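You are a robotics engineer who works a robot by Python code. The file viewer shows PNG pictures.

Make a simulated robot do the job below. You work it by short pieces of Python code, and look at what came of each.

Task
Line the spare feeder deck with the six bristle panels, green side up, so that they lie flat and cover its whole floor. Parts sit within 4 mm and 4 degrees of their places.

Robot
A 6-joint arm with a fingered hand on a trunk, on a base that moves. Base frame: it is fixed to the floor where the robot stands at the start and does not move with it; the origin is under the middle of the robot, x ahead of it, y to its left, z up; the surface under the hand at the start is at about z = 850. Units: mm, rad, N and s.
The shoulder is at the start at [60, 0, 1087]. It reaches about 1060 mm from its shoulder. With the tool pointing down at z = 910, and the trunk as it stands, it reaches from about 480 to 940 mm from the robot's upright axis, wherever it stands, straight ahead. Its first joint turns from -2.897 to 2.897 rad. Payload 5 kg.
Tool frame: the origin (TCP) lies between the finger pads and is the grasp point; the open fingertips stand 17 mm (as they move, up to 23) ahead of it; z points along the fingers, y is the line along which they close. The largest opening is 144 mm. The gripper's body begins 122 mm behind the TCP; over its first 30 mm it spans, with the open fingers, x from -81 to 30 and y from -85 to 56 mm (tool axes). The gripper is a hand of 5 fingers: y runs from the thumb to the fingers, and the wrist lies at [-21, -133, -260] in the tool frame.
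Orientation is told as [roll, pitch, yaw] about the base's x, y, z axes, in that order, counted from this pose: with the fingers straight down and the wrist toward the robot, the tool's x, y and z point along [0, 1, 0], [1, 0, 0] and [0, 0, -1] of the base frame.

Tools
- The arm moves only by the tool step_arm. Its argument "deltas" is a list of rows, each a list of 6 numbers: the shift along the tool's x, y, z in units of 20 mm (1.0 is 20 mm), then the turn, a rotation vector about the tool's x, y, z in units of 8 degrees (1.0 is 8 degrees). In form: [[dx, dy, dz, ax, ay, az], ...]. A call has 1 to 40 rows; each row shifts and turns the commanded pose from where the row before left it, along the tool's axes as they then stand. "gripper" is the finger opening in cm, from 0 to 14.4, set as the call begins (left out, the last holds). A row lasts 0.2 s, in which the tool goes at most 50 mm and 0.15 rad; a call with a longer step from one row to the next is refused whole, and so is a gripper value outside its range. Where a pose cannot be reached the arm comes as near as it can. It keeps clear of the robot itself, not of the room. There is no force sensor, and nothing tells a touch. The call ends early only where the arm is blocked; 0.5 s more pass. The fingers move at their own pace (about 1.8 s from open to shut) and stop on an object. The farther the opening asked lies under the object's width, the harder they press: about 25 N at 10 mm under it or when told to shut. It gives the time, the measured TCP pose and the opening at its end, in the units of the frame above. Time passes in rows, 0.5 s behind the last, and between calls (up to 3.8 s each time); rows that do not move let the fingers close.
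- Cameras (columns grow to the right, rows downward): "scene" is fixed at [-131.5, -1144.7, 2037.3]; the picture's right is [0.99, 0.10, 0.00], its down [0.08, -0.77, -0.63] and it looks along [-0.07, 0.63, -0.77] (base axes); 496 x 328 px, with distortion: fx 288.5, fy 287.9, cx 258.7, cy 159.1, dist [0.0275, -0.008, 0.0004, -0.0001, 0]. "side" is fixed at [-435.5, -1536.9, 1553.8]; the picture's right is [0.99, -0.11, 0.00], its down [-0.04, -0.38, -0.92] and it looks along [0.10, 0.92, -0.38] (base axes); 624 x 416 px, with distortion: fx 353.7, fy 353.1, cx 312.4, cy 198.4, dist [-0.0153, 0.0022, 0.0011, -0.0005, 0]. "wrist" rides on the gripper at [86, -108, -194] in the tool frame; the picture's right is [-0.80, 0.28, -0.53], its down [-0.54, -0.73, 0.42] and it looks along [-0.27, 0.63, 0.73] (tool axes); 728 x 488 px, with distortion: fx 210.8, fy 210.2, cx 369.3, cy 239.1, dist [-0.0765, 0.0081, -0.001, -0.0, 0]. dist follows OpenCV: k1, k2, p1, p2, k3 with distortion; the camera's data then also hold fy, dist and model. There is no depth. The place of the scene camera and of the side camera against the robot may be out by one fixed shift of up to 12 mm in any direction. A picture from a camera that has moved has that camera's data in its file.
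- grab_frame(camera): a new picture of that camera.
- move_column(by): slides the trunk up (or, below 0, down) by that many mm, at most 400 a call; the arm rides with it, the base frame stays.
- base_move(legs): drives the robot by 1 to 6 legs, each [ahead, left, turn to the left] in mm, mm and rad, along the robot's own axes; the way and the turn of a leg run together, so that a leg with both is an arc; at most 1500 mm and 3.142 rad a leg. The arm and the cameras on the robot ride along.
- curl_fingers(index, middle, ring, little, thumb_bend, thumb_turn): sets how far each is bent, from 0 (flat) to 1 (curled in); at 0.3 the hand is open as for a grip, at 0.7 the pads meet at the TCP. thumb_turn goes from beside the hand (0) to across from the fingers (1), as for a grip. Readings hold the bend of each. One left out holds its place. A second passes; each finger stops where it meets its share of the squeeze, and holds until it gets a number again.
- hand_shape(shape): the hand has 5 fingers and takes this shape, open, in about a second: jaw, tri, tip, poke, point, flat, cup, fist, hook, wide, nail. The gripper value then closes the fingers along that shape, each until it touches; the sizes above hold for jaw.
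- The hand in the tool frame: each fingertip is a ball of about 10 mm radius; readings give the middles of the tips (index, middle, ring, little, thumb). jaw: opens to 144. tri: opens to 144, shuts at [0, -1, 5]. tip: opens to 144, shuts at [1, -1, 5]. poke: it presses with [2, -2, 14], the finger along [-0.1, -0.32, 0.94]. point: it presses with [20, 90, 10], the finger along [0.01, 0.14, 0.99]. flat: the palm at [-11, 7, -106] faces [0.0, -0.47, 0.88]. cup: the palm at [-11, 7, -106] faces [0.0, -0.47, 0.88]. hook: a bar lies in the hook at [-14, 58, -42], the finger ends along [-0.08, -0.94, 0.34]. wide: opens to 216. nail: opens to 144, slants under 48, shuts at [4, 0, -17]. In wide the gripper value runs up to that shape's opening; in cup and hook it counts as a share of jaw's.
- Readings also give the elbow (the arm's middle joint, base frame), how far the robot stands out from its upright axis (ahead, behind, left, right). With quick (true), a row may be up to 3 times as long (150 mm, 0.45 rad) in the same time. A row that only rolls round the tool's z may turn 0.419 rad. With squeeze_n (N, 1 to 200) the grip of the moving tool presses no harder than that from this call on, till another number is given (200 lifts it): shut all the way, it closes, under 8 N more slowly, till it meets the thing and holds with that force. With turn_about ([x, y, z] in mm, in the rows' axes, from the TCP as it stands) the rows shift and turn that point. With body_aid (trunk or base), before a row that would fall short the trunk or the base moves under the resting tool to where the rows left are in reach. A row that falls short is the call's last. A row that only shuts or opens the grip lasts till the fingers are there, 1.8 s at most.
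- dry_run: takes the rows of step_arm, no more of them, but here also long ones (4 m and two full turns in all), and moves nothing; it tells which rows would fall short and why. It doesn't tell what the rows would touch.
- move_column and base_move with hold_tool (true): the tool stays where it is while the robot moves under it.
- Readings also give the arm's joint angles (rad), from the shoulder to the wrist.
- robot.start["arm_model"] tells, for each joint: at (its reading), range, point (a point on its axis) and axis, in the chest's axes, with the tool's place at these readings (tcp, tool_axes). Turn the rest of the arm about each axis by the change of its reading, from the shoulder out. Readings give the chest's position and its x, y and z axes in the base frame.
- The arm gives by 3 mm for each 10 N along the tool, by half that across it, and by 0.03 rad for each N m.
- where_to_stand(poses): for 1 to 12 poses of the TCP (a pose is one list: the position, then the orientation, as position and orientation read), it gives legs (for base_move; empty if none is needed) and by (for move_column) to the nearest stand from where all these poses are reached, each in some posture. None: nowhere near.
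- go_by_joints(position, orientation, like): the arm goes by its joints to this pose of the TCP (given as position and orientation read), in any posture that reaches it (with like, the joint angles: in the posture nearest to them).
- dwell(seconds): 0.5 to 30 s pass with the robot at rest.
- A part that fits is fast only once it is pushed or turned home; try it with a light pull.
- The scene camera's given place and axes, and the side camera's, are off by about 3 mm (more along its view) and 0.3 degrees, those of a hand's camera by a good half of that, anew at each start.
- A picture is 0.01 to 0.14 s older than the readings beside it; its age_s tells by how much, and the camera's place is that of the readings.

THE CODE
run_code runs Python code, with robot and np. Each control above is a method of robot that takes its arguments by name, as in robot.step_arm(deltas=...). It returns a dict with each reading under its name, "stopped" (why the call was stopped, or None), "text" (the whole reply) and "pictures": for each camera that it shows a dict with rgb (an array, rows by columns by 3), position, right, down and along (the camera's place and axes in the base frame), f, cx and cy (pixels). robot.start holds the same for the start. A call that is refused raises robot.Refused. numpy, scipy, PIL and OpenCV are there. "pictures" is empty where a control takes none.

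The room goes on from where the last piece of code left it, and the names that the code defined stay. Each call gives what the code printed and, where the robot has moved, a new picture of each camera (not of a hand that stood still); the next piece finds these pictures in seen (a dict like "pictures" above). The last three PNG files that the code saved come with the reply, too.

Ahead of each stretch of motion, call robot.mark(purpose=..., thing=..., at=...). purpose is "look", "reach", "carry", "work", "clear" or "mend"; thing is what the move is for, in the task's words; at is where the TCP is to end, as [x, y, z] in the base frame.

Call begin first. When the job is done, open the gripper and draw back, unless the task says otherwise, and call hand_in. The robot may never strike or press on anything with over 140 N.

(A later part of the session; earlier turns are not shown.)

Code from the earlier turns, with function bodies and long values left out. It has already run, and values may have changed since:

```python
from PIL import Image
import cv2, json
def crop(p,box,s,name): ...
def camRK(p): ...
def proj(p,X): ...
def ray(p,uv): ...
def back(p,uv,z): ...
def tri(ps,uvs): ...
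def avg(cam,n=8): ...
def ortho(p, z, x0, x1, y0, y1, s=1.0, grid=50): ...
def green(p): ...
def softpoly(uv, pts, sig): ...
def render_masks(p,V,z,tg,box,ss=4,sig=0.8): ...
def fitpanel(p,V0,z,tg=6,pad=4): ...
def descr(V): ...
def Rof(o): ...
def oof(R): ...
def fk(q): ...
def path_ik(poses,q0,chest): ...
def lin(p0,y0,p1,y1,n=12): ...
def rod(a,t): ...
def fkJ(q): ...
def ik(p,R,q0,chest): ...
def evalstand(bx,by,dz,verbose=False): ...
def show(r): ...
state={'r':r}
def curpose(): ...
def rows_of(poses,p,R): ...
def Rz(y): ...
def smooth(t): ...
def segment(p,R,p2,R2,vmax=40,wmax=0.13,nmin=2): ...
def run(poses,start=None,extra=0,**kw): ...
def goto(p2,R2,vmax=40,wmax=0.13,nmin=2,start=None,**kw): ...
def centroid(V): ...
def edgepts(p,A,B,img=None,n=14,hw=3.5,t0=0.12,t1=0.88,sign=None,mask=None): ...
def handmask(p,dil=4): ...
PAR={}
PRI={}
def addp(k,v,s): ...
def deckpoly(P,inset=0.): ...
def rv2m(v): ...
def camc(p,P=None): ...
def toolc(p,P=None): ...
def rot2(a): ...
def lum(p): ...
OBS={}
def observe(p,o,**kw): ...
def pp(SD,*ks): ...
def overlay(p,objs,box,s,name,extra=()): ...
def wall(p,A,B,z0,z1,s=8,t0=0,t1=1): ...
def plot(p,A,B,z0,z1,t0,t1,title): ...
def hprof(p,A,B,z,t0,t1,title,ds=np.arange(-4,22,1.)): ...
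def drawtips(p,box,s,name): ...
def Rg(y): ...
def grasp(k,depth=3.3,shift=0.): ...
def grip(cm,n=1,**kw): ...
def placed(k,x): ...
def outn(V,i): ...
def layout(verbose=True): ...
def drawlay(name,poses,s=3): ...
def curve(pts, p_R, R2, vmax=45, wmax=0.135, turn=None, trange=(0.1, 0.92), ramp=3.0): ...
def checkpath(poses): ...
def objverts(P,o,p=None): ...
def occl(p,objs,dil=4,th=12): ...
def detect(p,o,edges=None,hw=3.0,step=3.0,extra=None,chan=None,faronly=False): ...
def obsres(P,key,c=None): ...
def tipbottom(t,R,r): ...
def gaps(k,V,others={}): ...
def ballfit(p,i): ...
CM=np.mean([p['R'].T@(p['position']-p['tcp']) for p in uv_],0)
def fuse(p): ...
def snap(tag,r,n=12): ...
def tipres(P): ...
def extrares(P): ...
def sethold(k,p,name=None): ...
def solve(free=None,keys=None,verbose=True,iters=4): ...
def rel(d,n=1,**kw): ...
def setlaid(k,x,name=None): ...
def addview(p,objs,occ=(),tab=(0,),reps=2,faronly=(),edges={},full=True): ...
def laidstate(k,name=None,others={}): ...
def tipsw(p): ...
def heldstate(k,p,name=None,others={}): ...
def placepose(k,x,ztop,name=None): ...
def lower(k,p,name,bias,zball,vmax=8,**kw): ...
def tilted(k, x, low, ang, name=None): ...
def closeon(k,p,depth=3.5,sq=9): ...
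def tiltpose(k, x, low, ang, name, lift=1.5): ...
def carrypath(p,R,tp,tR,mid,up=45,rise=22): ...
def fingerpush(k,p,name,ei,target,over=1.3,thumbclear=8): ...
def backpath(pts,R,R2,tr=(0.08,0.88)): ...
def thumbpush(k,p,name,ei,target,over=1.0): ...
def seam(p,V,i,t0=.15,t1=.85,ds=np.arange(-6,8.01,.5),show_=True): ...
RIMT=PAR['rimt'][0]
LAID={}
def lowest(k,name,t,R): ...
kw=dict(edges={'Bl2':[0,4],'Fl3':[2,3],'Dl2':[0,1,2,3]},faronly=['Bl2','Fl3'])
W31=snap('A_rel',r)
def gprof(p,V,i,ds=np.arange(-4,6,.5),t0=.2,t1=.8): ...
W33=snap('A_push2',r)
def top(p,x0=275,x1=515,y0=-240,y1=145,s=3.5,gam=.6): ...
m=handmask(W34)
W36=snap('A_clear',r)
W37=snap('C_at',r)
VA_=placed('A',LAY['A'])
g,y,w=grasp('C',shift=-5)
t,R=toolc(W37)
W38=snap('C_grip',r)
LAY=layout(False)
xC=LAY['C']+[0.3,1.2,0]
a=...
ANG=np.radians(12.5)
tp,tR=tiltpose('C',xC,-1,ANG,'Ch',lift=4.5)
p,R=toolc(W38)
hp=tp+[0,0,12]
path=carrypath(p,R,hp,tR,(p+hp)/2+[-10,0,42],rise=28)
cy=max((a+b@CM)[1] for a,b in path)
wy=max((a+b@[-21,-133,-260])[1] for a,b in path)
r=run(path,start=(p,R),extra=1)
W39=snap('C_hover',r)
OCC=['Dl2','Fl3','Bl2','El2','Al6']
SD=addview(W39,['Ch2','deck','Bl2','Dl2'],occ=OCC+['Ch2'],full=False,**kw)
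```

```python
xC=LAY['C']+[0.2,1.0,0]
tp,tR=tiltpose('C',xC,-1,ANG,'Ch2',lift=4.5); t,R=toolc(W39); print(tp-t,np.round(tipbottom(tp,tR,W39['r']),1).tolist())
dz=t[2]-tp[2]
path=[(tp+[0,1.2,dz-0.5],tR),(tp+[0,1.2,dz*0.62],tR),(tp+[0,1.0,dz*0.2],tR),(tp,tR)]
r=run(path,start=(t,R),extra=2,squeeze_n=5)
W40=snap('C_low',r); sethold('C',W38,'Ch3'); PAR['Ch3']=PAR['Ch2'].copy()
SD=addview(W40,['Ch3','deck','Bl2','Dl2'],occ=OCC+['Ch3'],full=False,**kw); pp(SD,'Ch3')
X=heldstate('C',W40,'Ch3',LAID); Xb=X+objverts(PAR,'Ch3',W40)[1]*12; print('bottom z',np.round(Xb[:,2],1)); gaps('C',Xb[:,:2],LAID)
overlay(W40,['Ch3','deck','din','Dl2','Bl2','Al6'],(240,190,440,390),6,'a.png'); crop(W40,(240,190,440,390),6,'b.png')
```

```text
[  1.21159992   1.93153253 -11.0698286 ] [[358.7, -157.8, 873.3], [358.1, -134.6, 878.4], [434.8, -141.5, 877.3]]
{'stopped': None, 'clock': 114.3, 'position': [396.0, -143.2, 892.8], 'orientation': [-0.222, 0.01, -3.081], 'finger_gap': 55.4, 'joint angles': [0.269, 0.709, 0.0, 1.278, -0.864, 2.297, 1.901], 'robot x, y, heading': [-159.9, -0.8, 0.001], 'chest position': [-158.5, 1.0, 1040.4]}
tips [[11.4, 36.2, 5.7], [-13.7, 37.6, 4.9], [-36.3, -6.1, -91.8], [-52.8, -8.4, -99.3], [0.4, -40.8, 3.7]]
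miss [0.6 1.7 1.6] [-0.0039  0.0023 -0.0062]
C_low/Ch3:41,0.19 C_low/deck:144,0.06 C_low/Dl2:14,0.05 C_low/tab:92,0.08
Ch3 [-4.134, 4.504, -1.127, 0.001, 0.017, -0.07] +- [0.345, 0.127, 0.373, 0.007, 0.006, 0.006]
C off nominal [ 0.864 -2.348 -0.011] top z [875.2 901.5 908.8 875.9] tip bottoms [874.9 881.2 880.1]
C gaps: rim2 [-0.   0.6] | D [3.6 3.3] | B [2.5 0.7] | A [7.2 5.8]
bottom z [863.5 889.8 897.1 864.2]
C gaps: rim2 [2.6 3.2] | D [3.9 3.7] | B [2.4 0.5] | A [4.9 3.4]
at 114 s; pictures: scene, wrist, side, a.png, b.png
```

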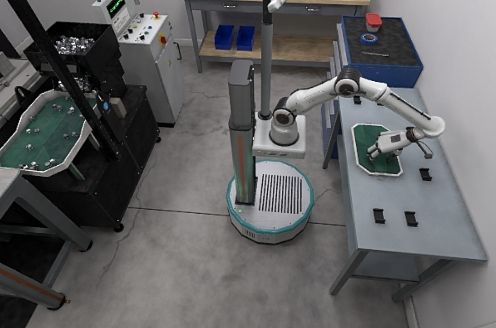

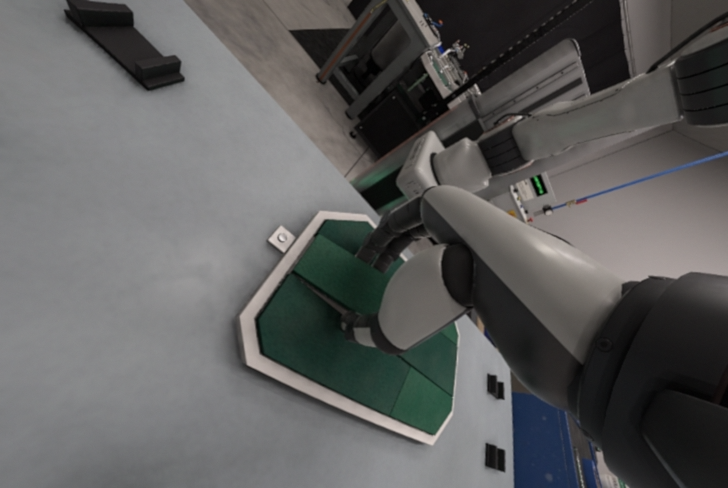

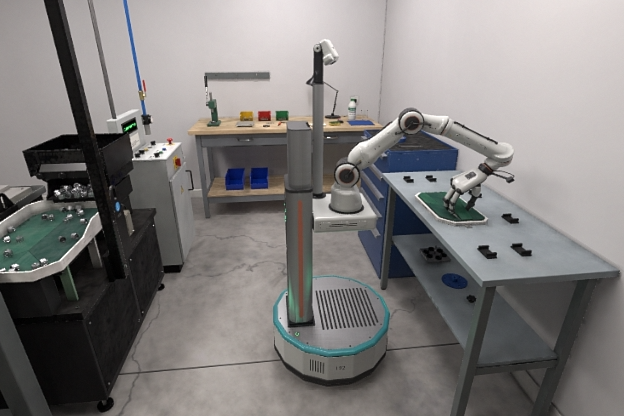

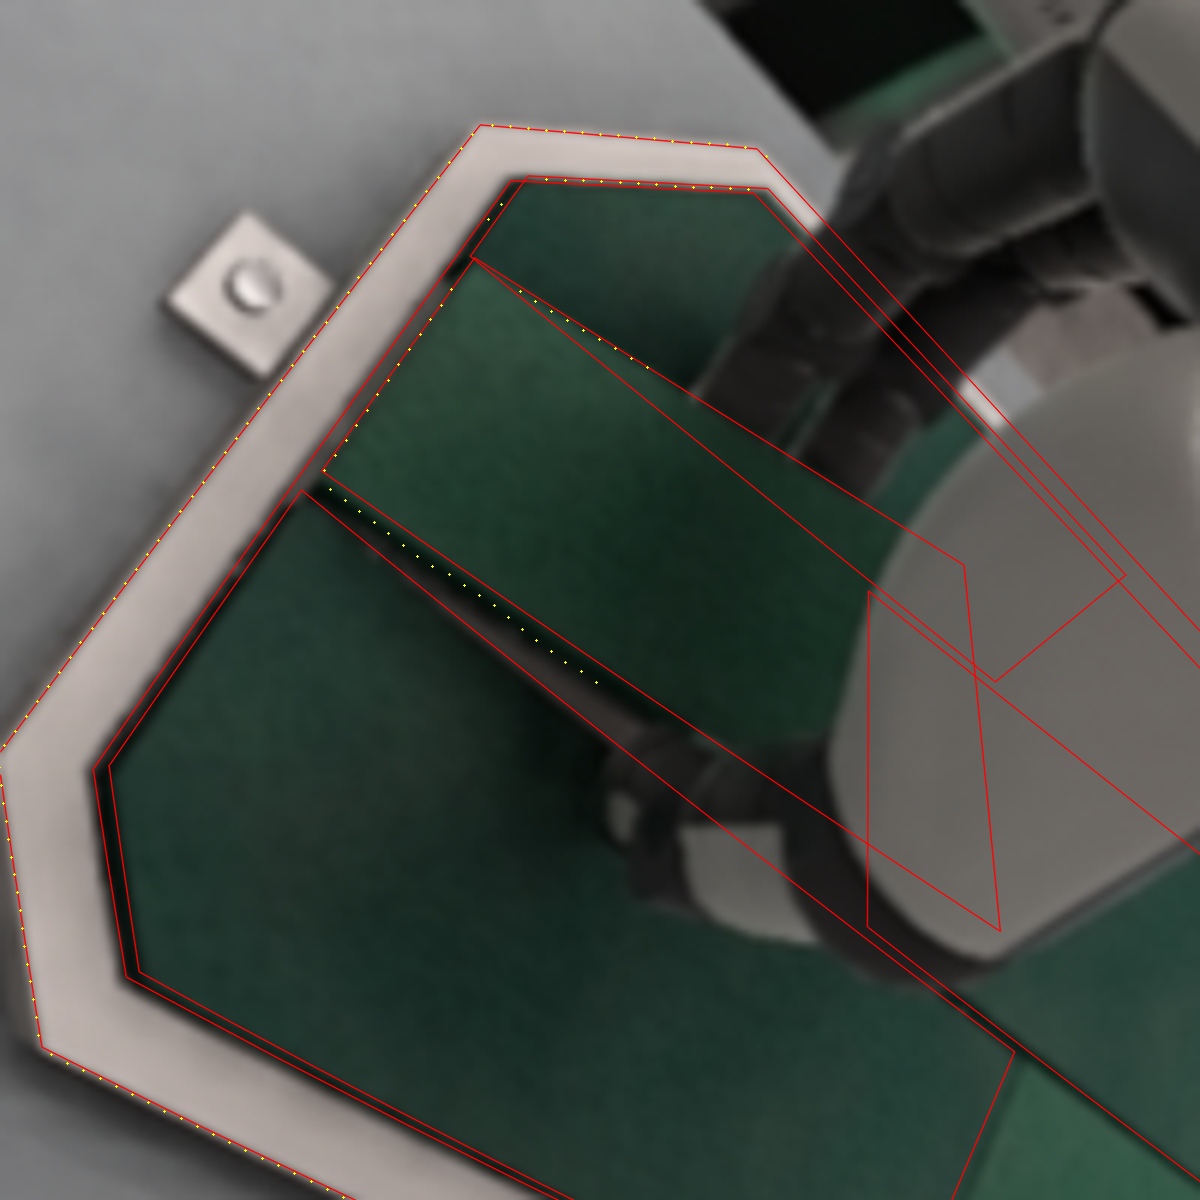

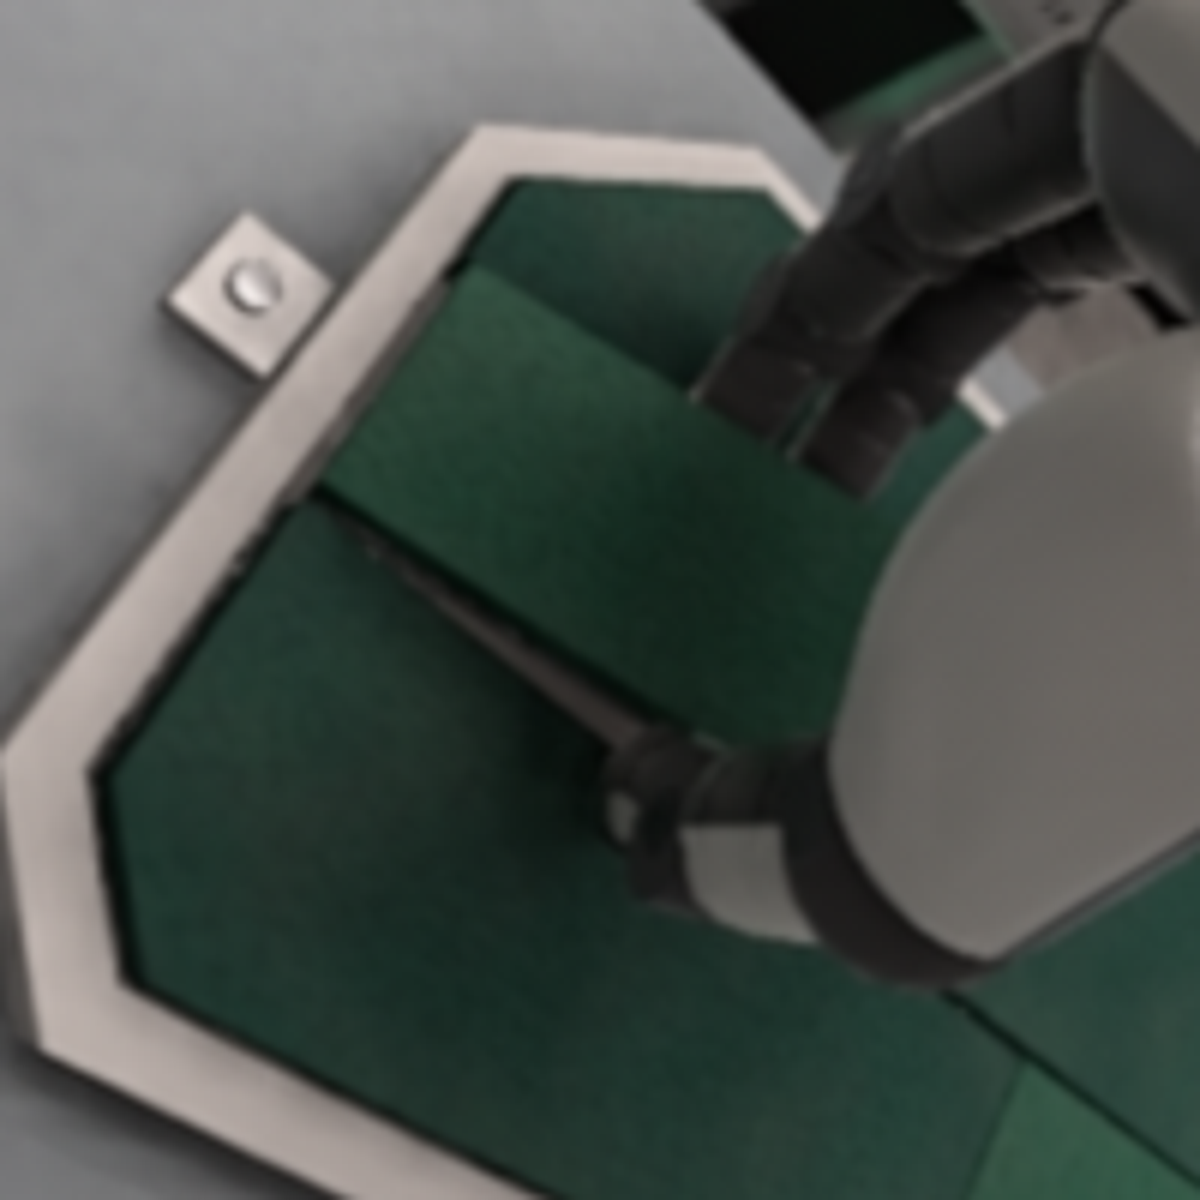

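```python
t,R=toolc(W40)
R2=rv2m([0,0,0.006])@R; q=t+[-0.5,-2.1,-1.3]
r=run([(q,R2)],start=(t,R),extra=2)
W41=snap('C_low2',r); sethold('C',W38,'Ch4'); PAR['Ch4']=PAR['Ch3'].copy()
SD=addview(W41,['Ch4','deck','Bl2','Dl2'],occ=OCC+['Ch4'],full=False,**kw); pp(SD,'Ch4')
X=heldstate('C',W41,'Ch4',LAID); Xb=X+objverts(PAR,'Ch4',W41)[1]*12; print('bottom z',np.round(Xb[:,2],1)); gaps('C',Xb[:,:2],LAID)
Di=deckpoly(PAR,RIMT); gr=np.mean([outn(Di,2)@(Di[2]-Xb[i,:2]) for i in (0,3)]); print('rim gap',gr)
if gr<2.0:
    r=grip(7.8)
    W42=snap('C_rel',r); setlaid('C',LAY['C'])
    overlay(W42,['Cl','deck','din','Dl2','Bl2','Al6'],(220,190,480,460),5,'a.png'); crop(W42,(220,190,480,460),5,'b.png')
    crop(avg('side',8),(400,170,510,240),10,'c.png')
```

```text
{'stopped': None, 'clock': 115.0, 'position': [395.8, -145.6, 892.4], 'orientation': [-0.222, 0.002, -3.077], 'finger_gap': 55.5, 'joint angles': [0.269, 0.716, 0.0, 1.271, -0.881, 2.313, 1.887], 'robot x, y, heading': [-159.9, -0.7, 0.001], 'chest position': [-158.6, 1.2, 1040.4]}
tips [[11.4, 36.2, 5.7], [-13.7, 37.6, 4.9], [-35.8, -7.0, -91.2], [-52.8, -8.4, -99.3], [0.4, -40.8, 3.7]]
miss [0.6 0.8 0.3] [-0.0024  0.0084 -0.0009]
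C_low2/Ch4:39,0.12 C_low2/deck:143,0.04 C_low2/Dl2:14,0.06 C_low2/tab:93,0.08
Ch4 [-4.449, 4.555, -1.152, 0.002, 0.017, -0.073] +- [0.327, 0.125, 0.373, 0.007, 0.006, 0.006]
C off nominal [ 0.434 -4.231 -0.009] top z [874.9 901.  907.7 875.1] tip bottoms [874.6 880.9 879.1]
C gaps: rim2 [-1.9 -1.4] | D [3.  2.8] | B [2.9 1. ] | A [8.6 7.4]
bottom z [863.2 889.3 896.  863.4]
C gaps: rim2 [0.7 1.2] | D [3.2 3. ] | B [2.9 1.1] | A [6.3 5. ]
rim gap 0.9780401129277925
{'stopped': None, 'clock': 116.7, 'position': [396.4, -147.7, 892.6], 'orientation': [-0.222, 0.001, -3.074], 'finger_gap': 81.1, 'joint angles': [0.269, 0.716, 0.0, 1.269, -0.883, 2.313, 1.885], 'robot x, y, heading': [-159.9, -0.8, 0.001], 'chest position': [-158.5, 1.0, 1040.4]}
tips [[13.3, 54.0, 6.0], [-11.3, 49.3, 5.2], [-35.0, -11.8, -78.7], [-52.5, -12.1, -87.6], [0.3, -50.1, 4.1]]
at 117 s; pictures: scene, wrist, side, a.png, b.png, c.png
```

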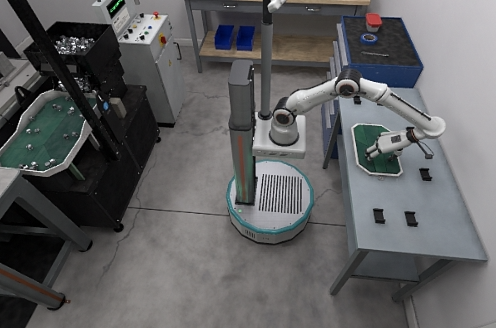

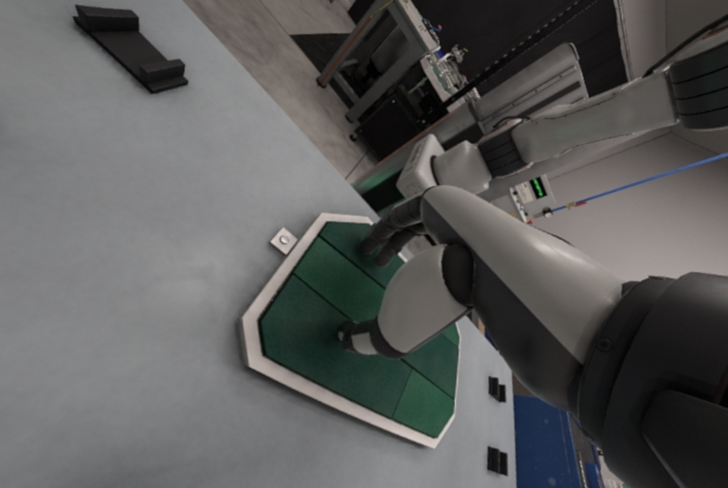

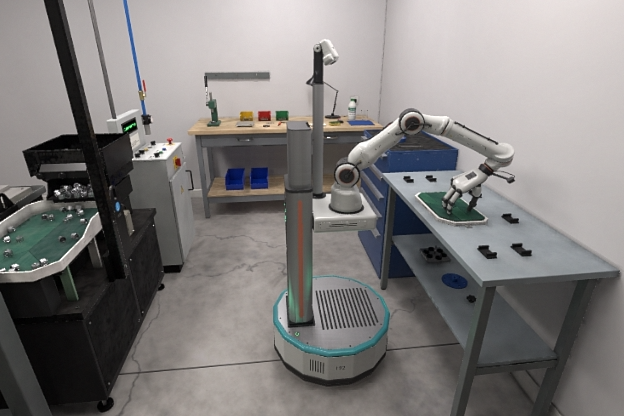

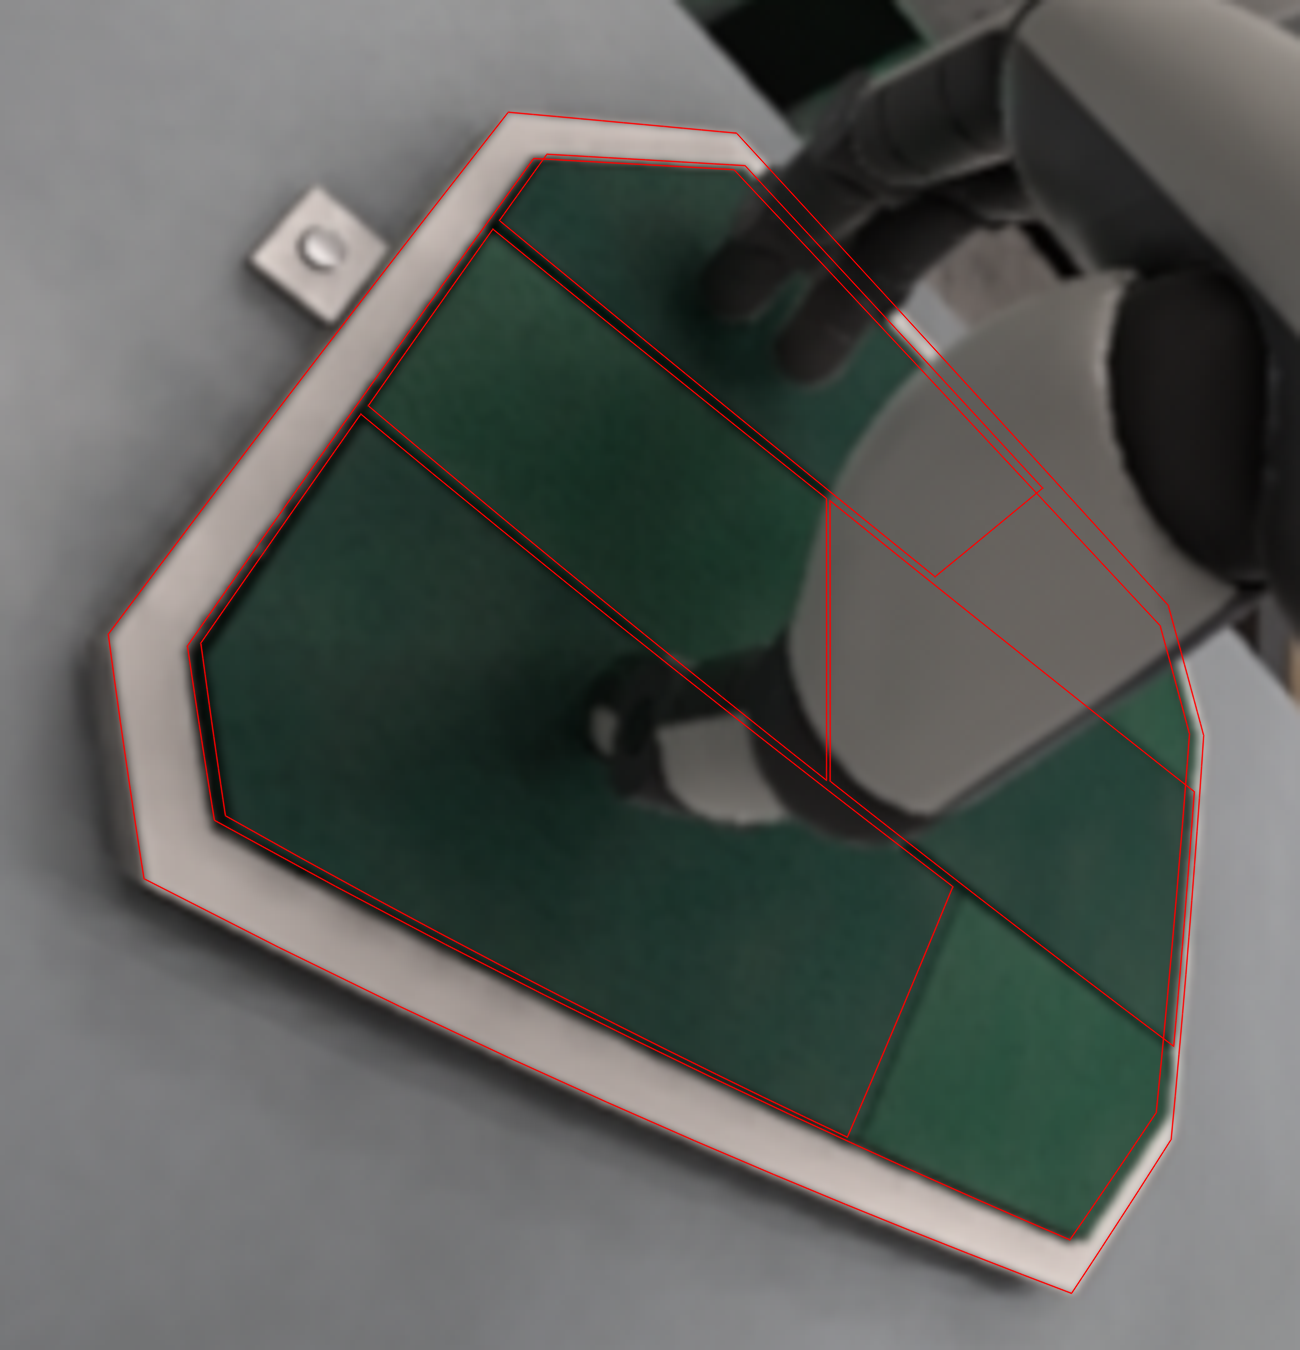

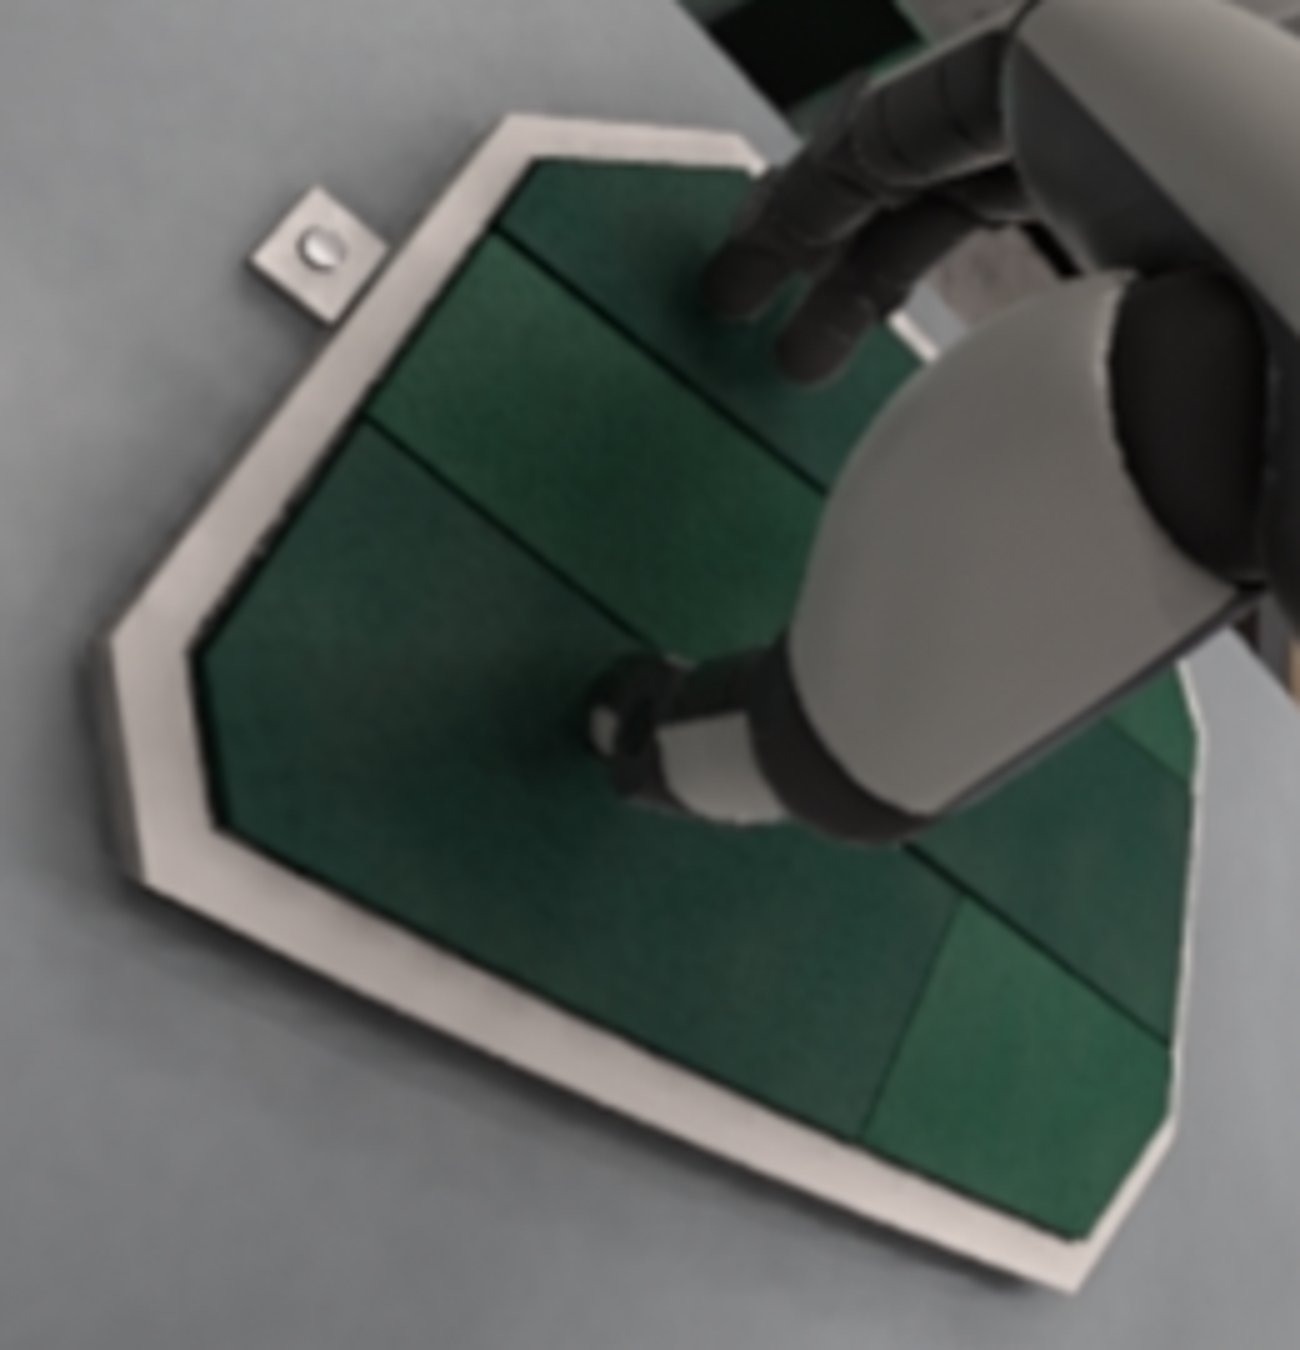

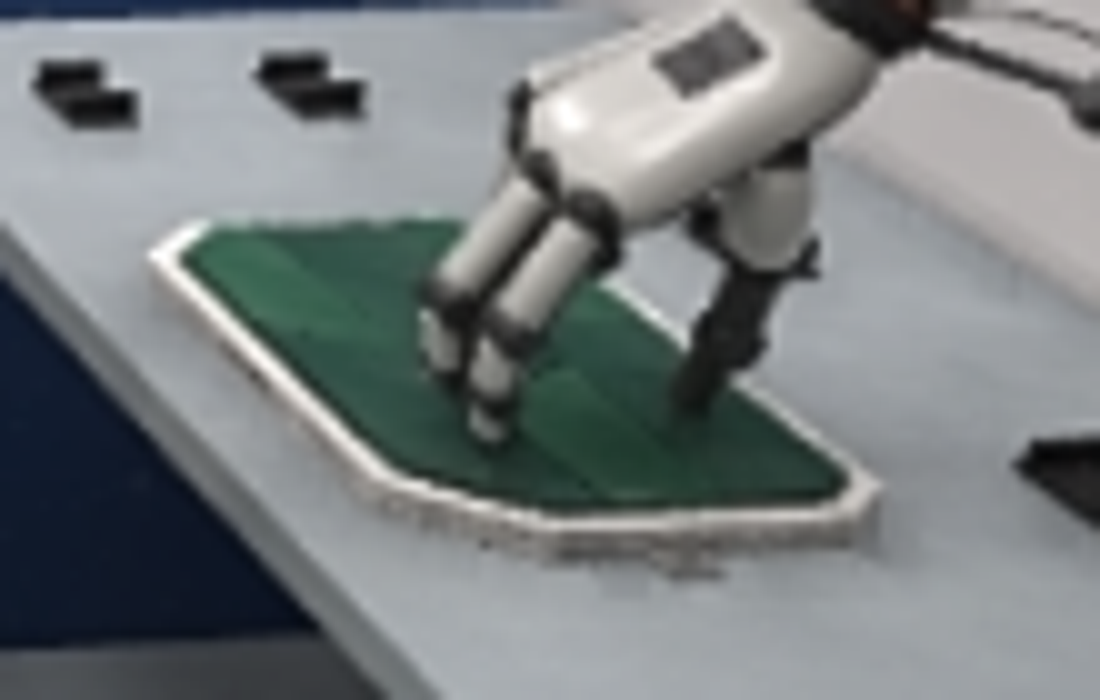

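```python
p,R=curpose(); q=np.array([330,130,990.]); R2=Rz(-3.07)
path=curve([p,p+[0,0,60],q],R,R2,trange=(0.08,0.9)); checkpath(path)
robot.mark(purpose='clear',thing='lined feeder deck',at=[float(v) for v in q])
r=run(path,extra=1,gripper=11)
W43=snap('final',r,20)
for rep in range(2):
    observe(W43,'deck',hw=2.5); observe(W43,'tab',edges=[0]); SD=solve(free=['vfinal'],keys=[k for k in OBS if k[0]=='final'],verbose='final')
im=top(W43); im2=im.copy()
for k in LAY:
    V=placed(k,LAY[k]); cv2.polylines(im2,[np.round(np.c_[(145-V[:,1])*3.5,(515-V[:,0])*3.5]*16).astype(np.int32)],True,(255,0,0),1,cv2.LINE_AA,4)
Image.fromarray(np.vstack([im,im2])).save('a.png'); crop(avg('side',12),(400,170,510,240),10,'b.png')
```

```text
rows 10 min [-0.28  0.43  1.26 -0.92  2.34  1.86] max [ 0.27  0.71  1.49 -0.77  2.39  2.45] step 0.11 err 0.0
every row is in reach
fingertips at the last pose, as now bent (base frame): [[275.0, 115.0, 980.0], [278.0, 140.0, 982.0], [336.0, 167.0, 1066.0], [335.0, 184.0, 1075.0], [378.0, 135.0, 984.0]]
{'stopped': None, 'clock': 119.7, 'position': [327.0, 131.0, 987.4], 'orientation': [-0.004, 0.011, -3.071], 'finger_gap': 110.6, 'joint angles': [-0.281, 0.414, 0.0, 1.496, -0.744, 2.353, 2.468], 'robot x, y, heading': [-159.9, -0.8, 0.001], 'chest position': [-160.3, 1.2, 1041.6]}
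tips [[11.9, 64.6, 5.3], [-11.6, 65.1, 4.8], [-35.2, -9.7, -79.0], [-52.5, -12.1, -87.6], [0.3, -66.9, 4.0]]
miss [-3.   1.  -2.6] [ 0.0048 -0.0107 -0.001 ]
final/deck:258,0.07 final/tab:141,0.07
final/deck:257,0.06 final/tab:140,0.06
at 120 s; pictures: scene, wrist, side, a.png, b.png
```

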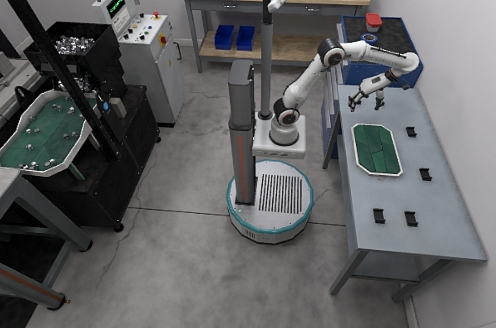

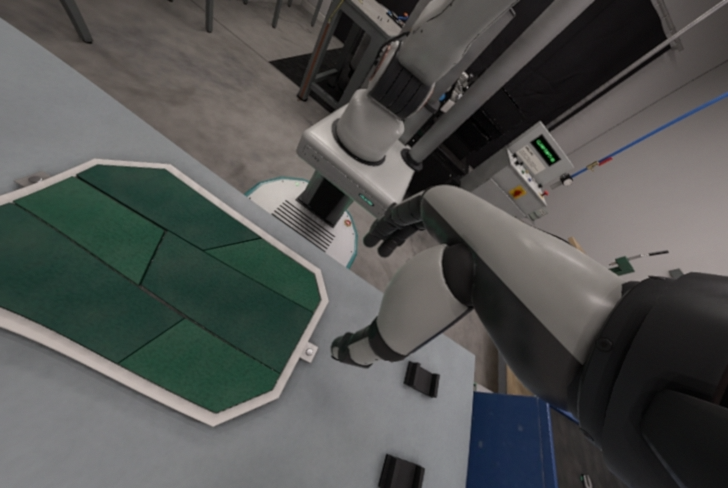

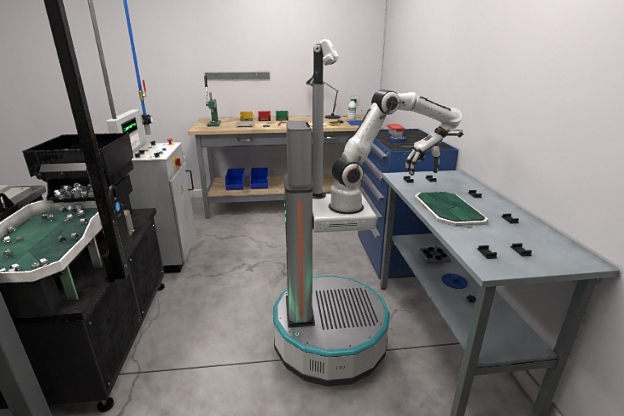

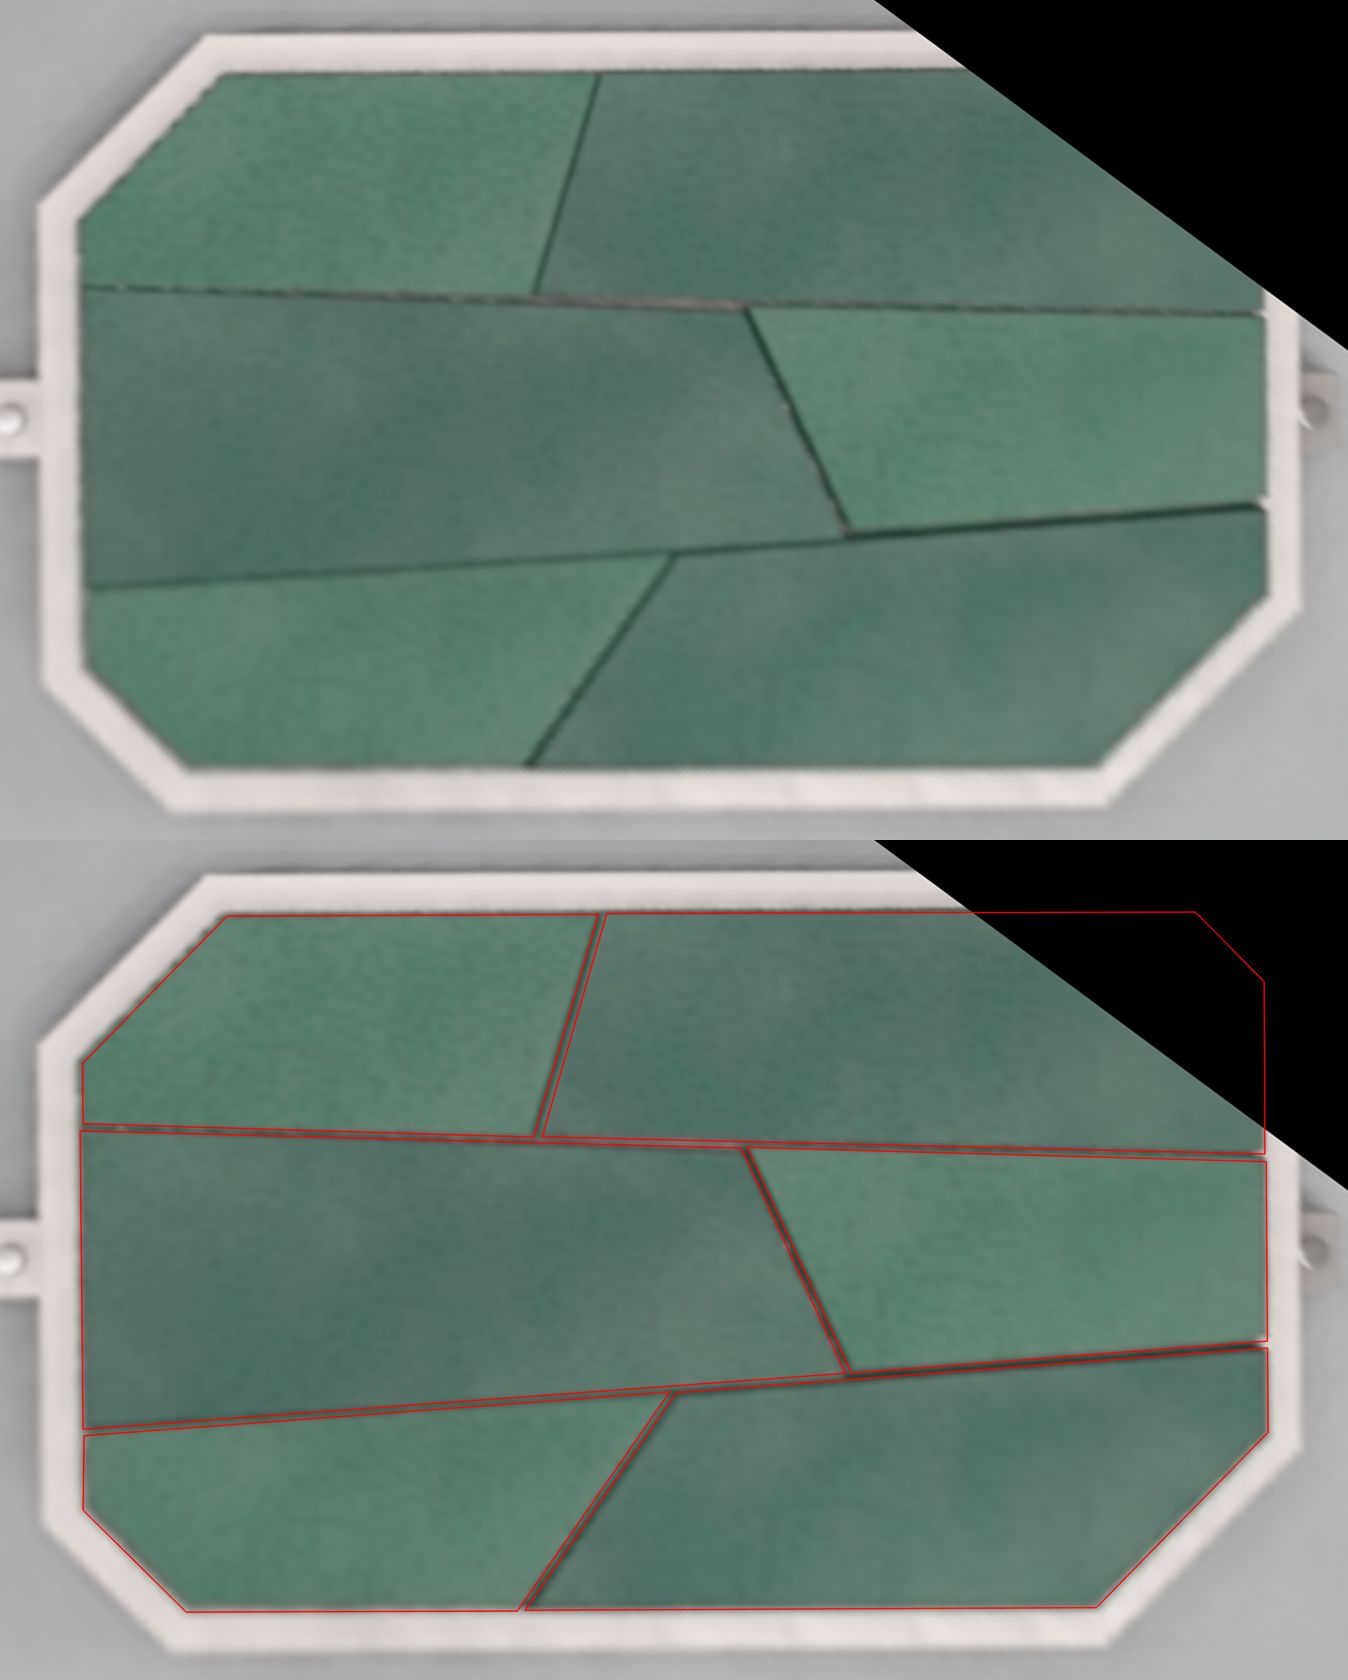

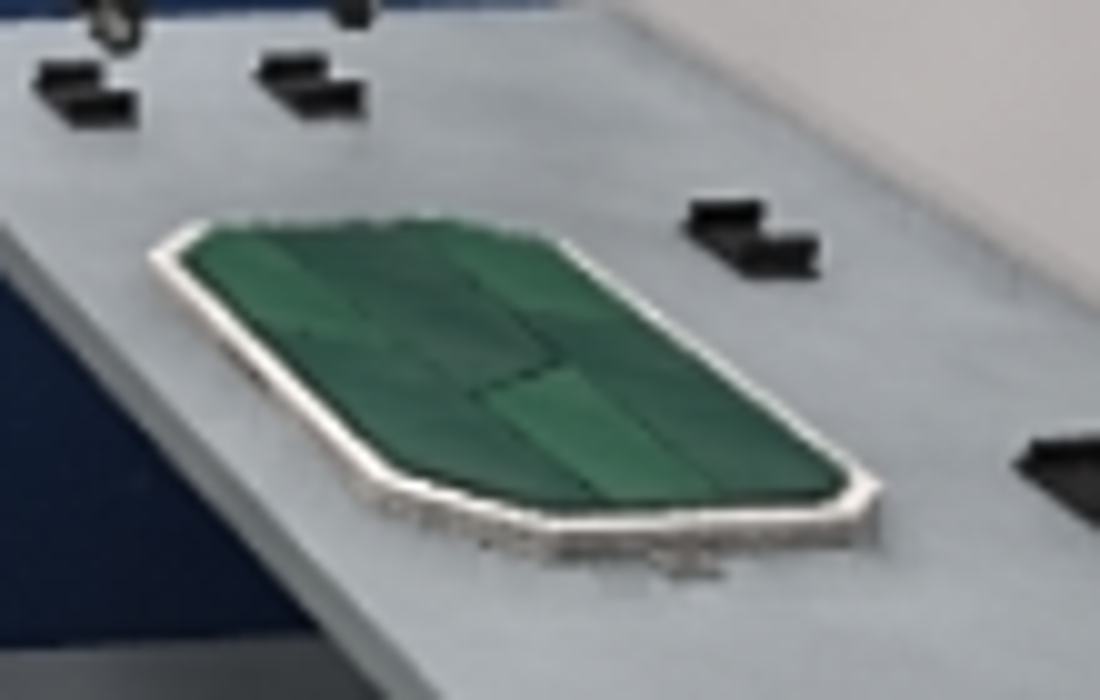

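Request:
hand_in()

```text
Handed in.
```

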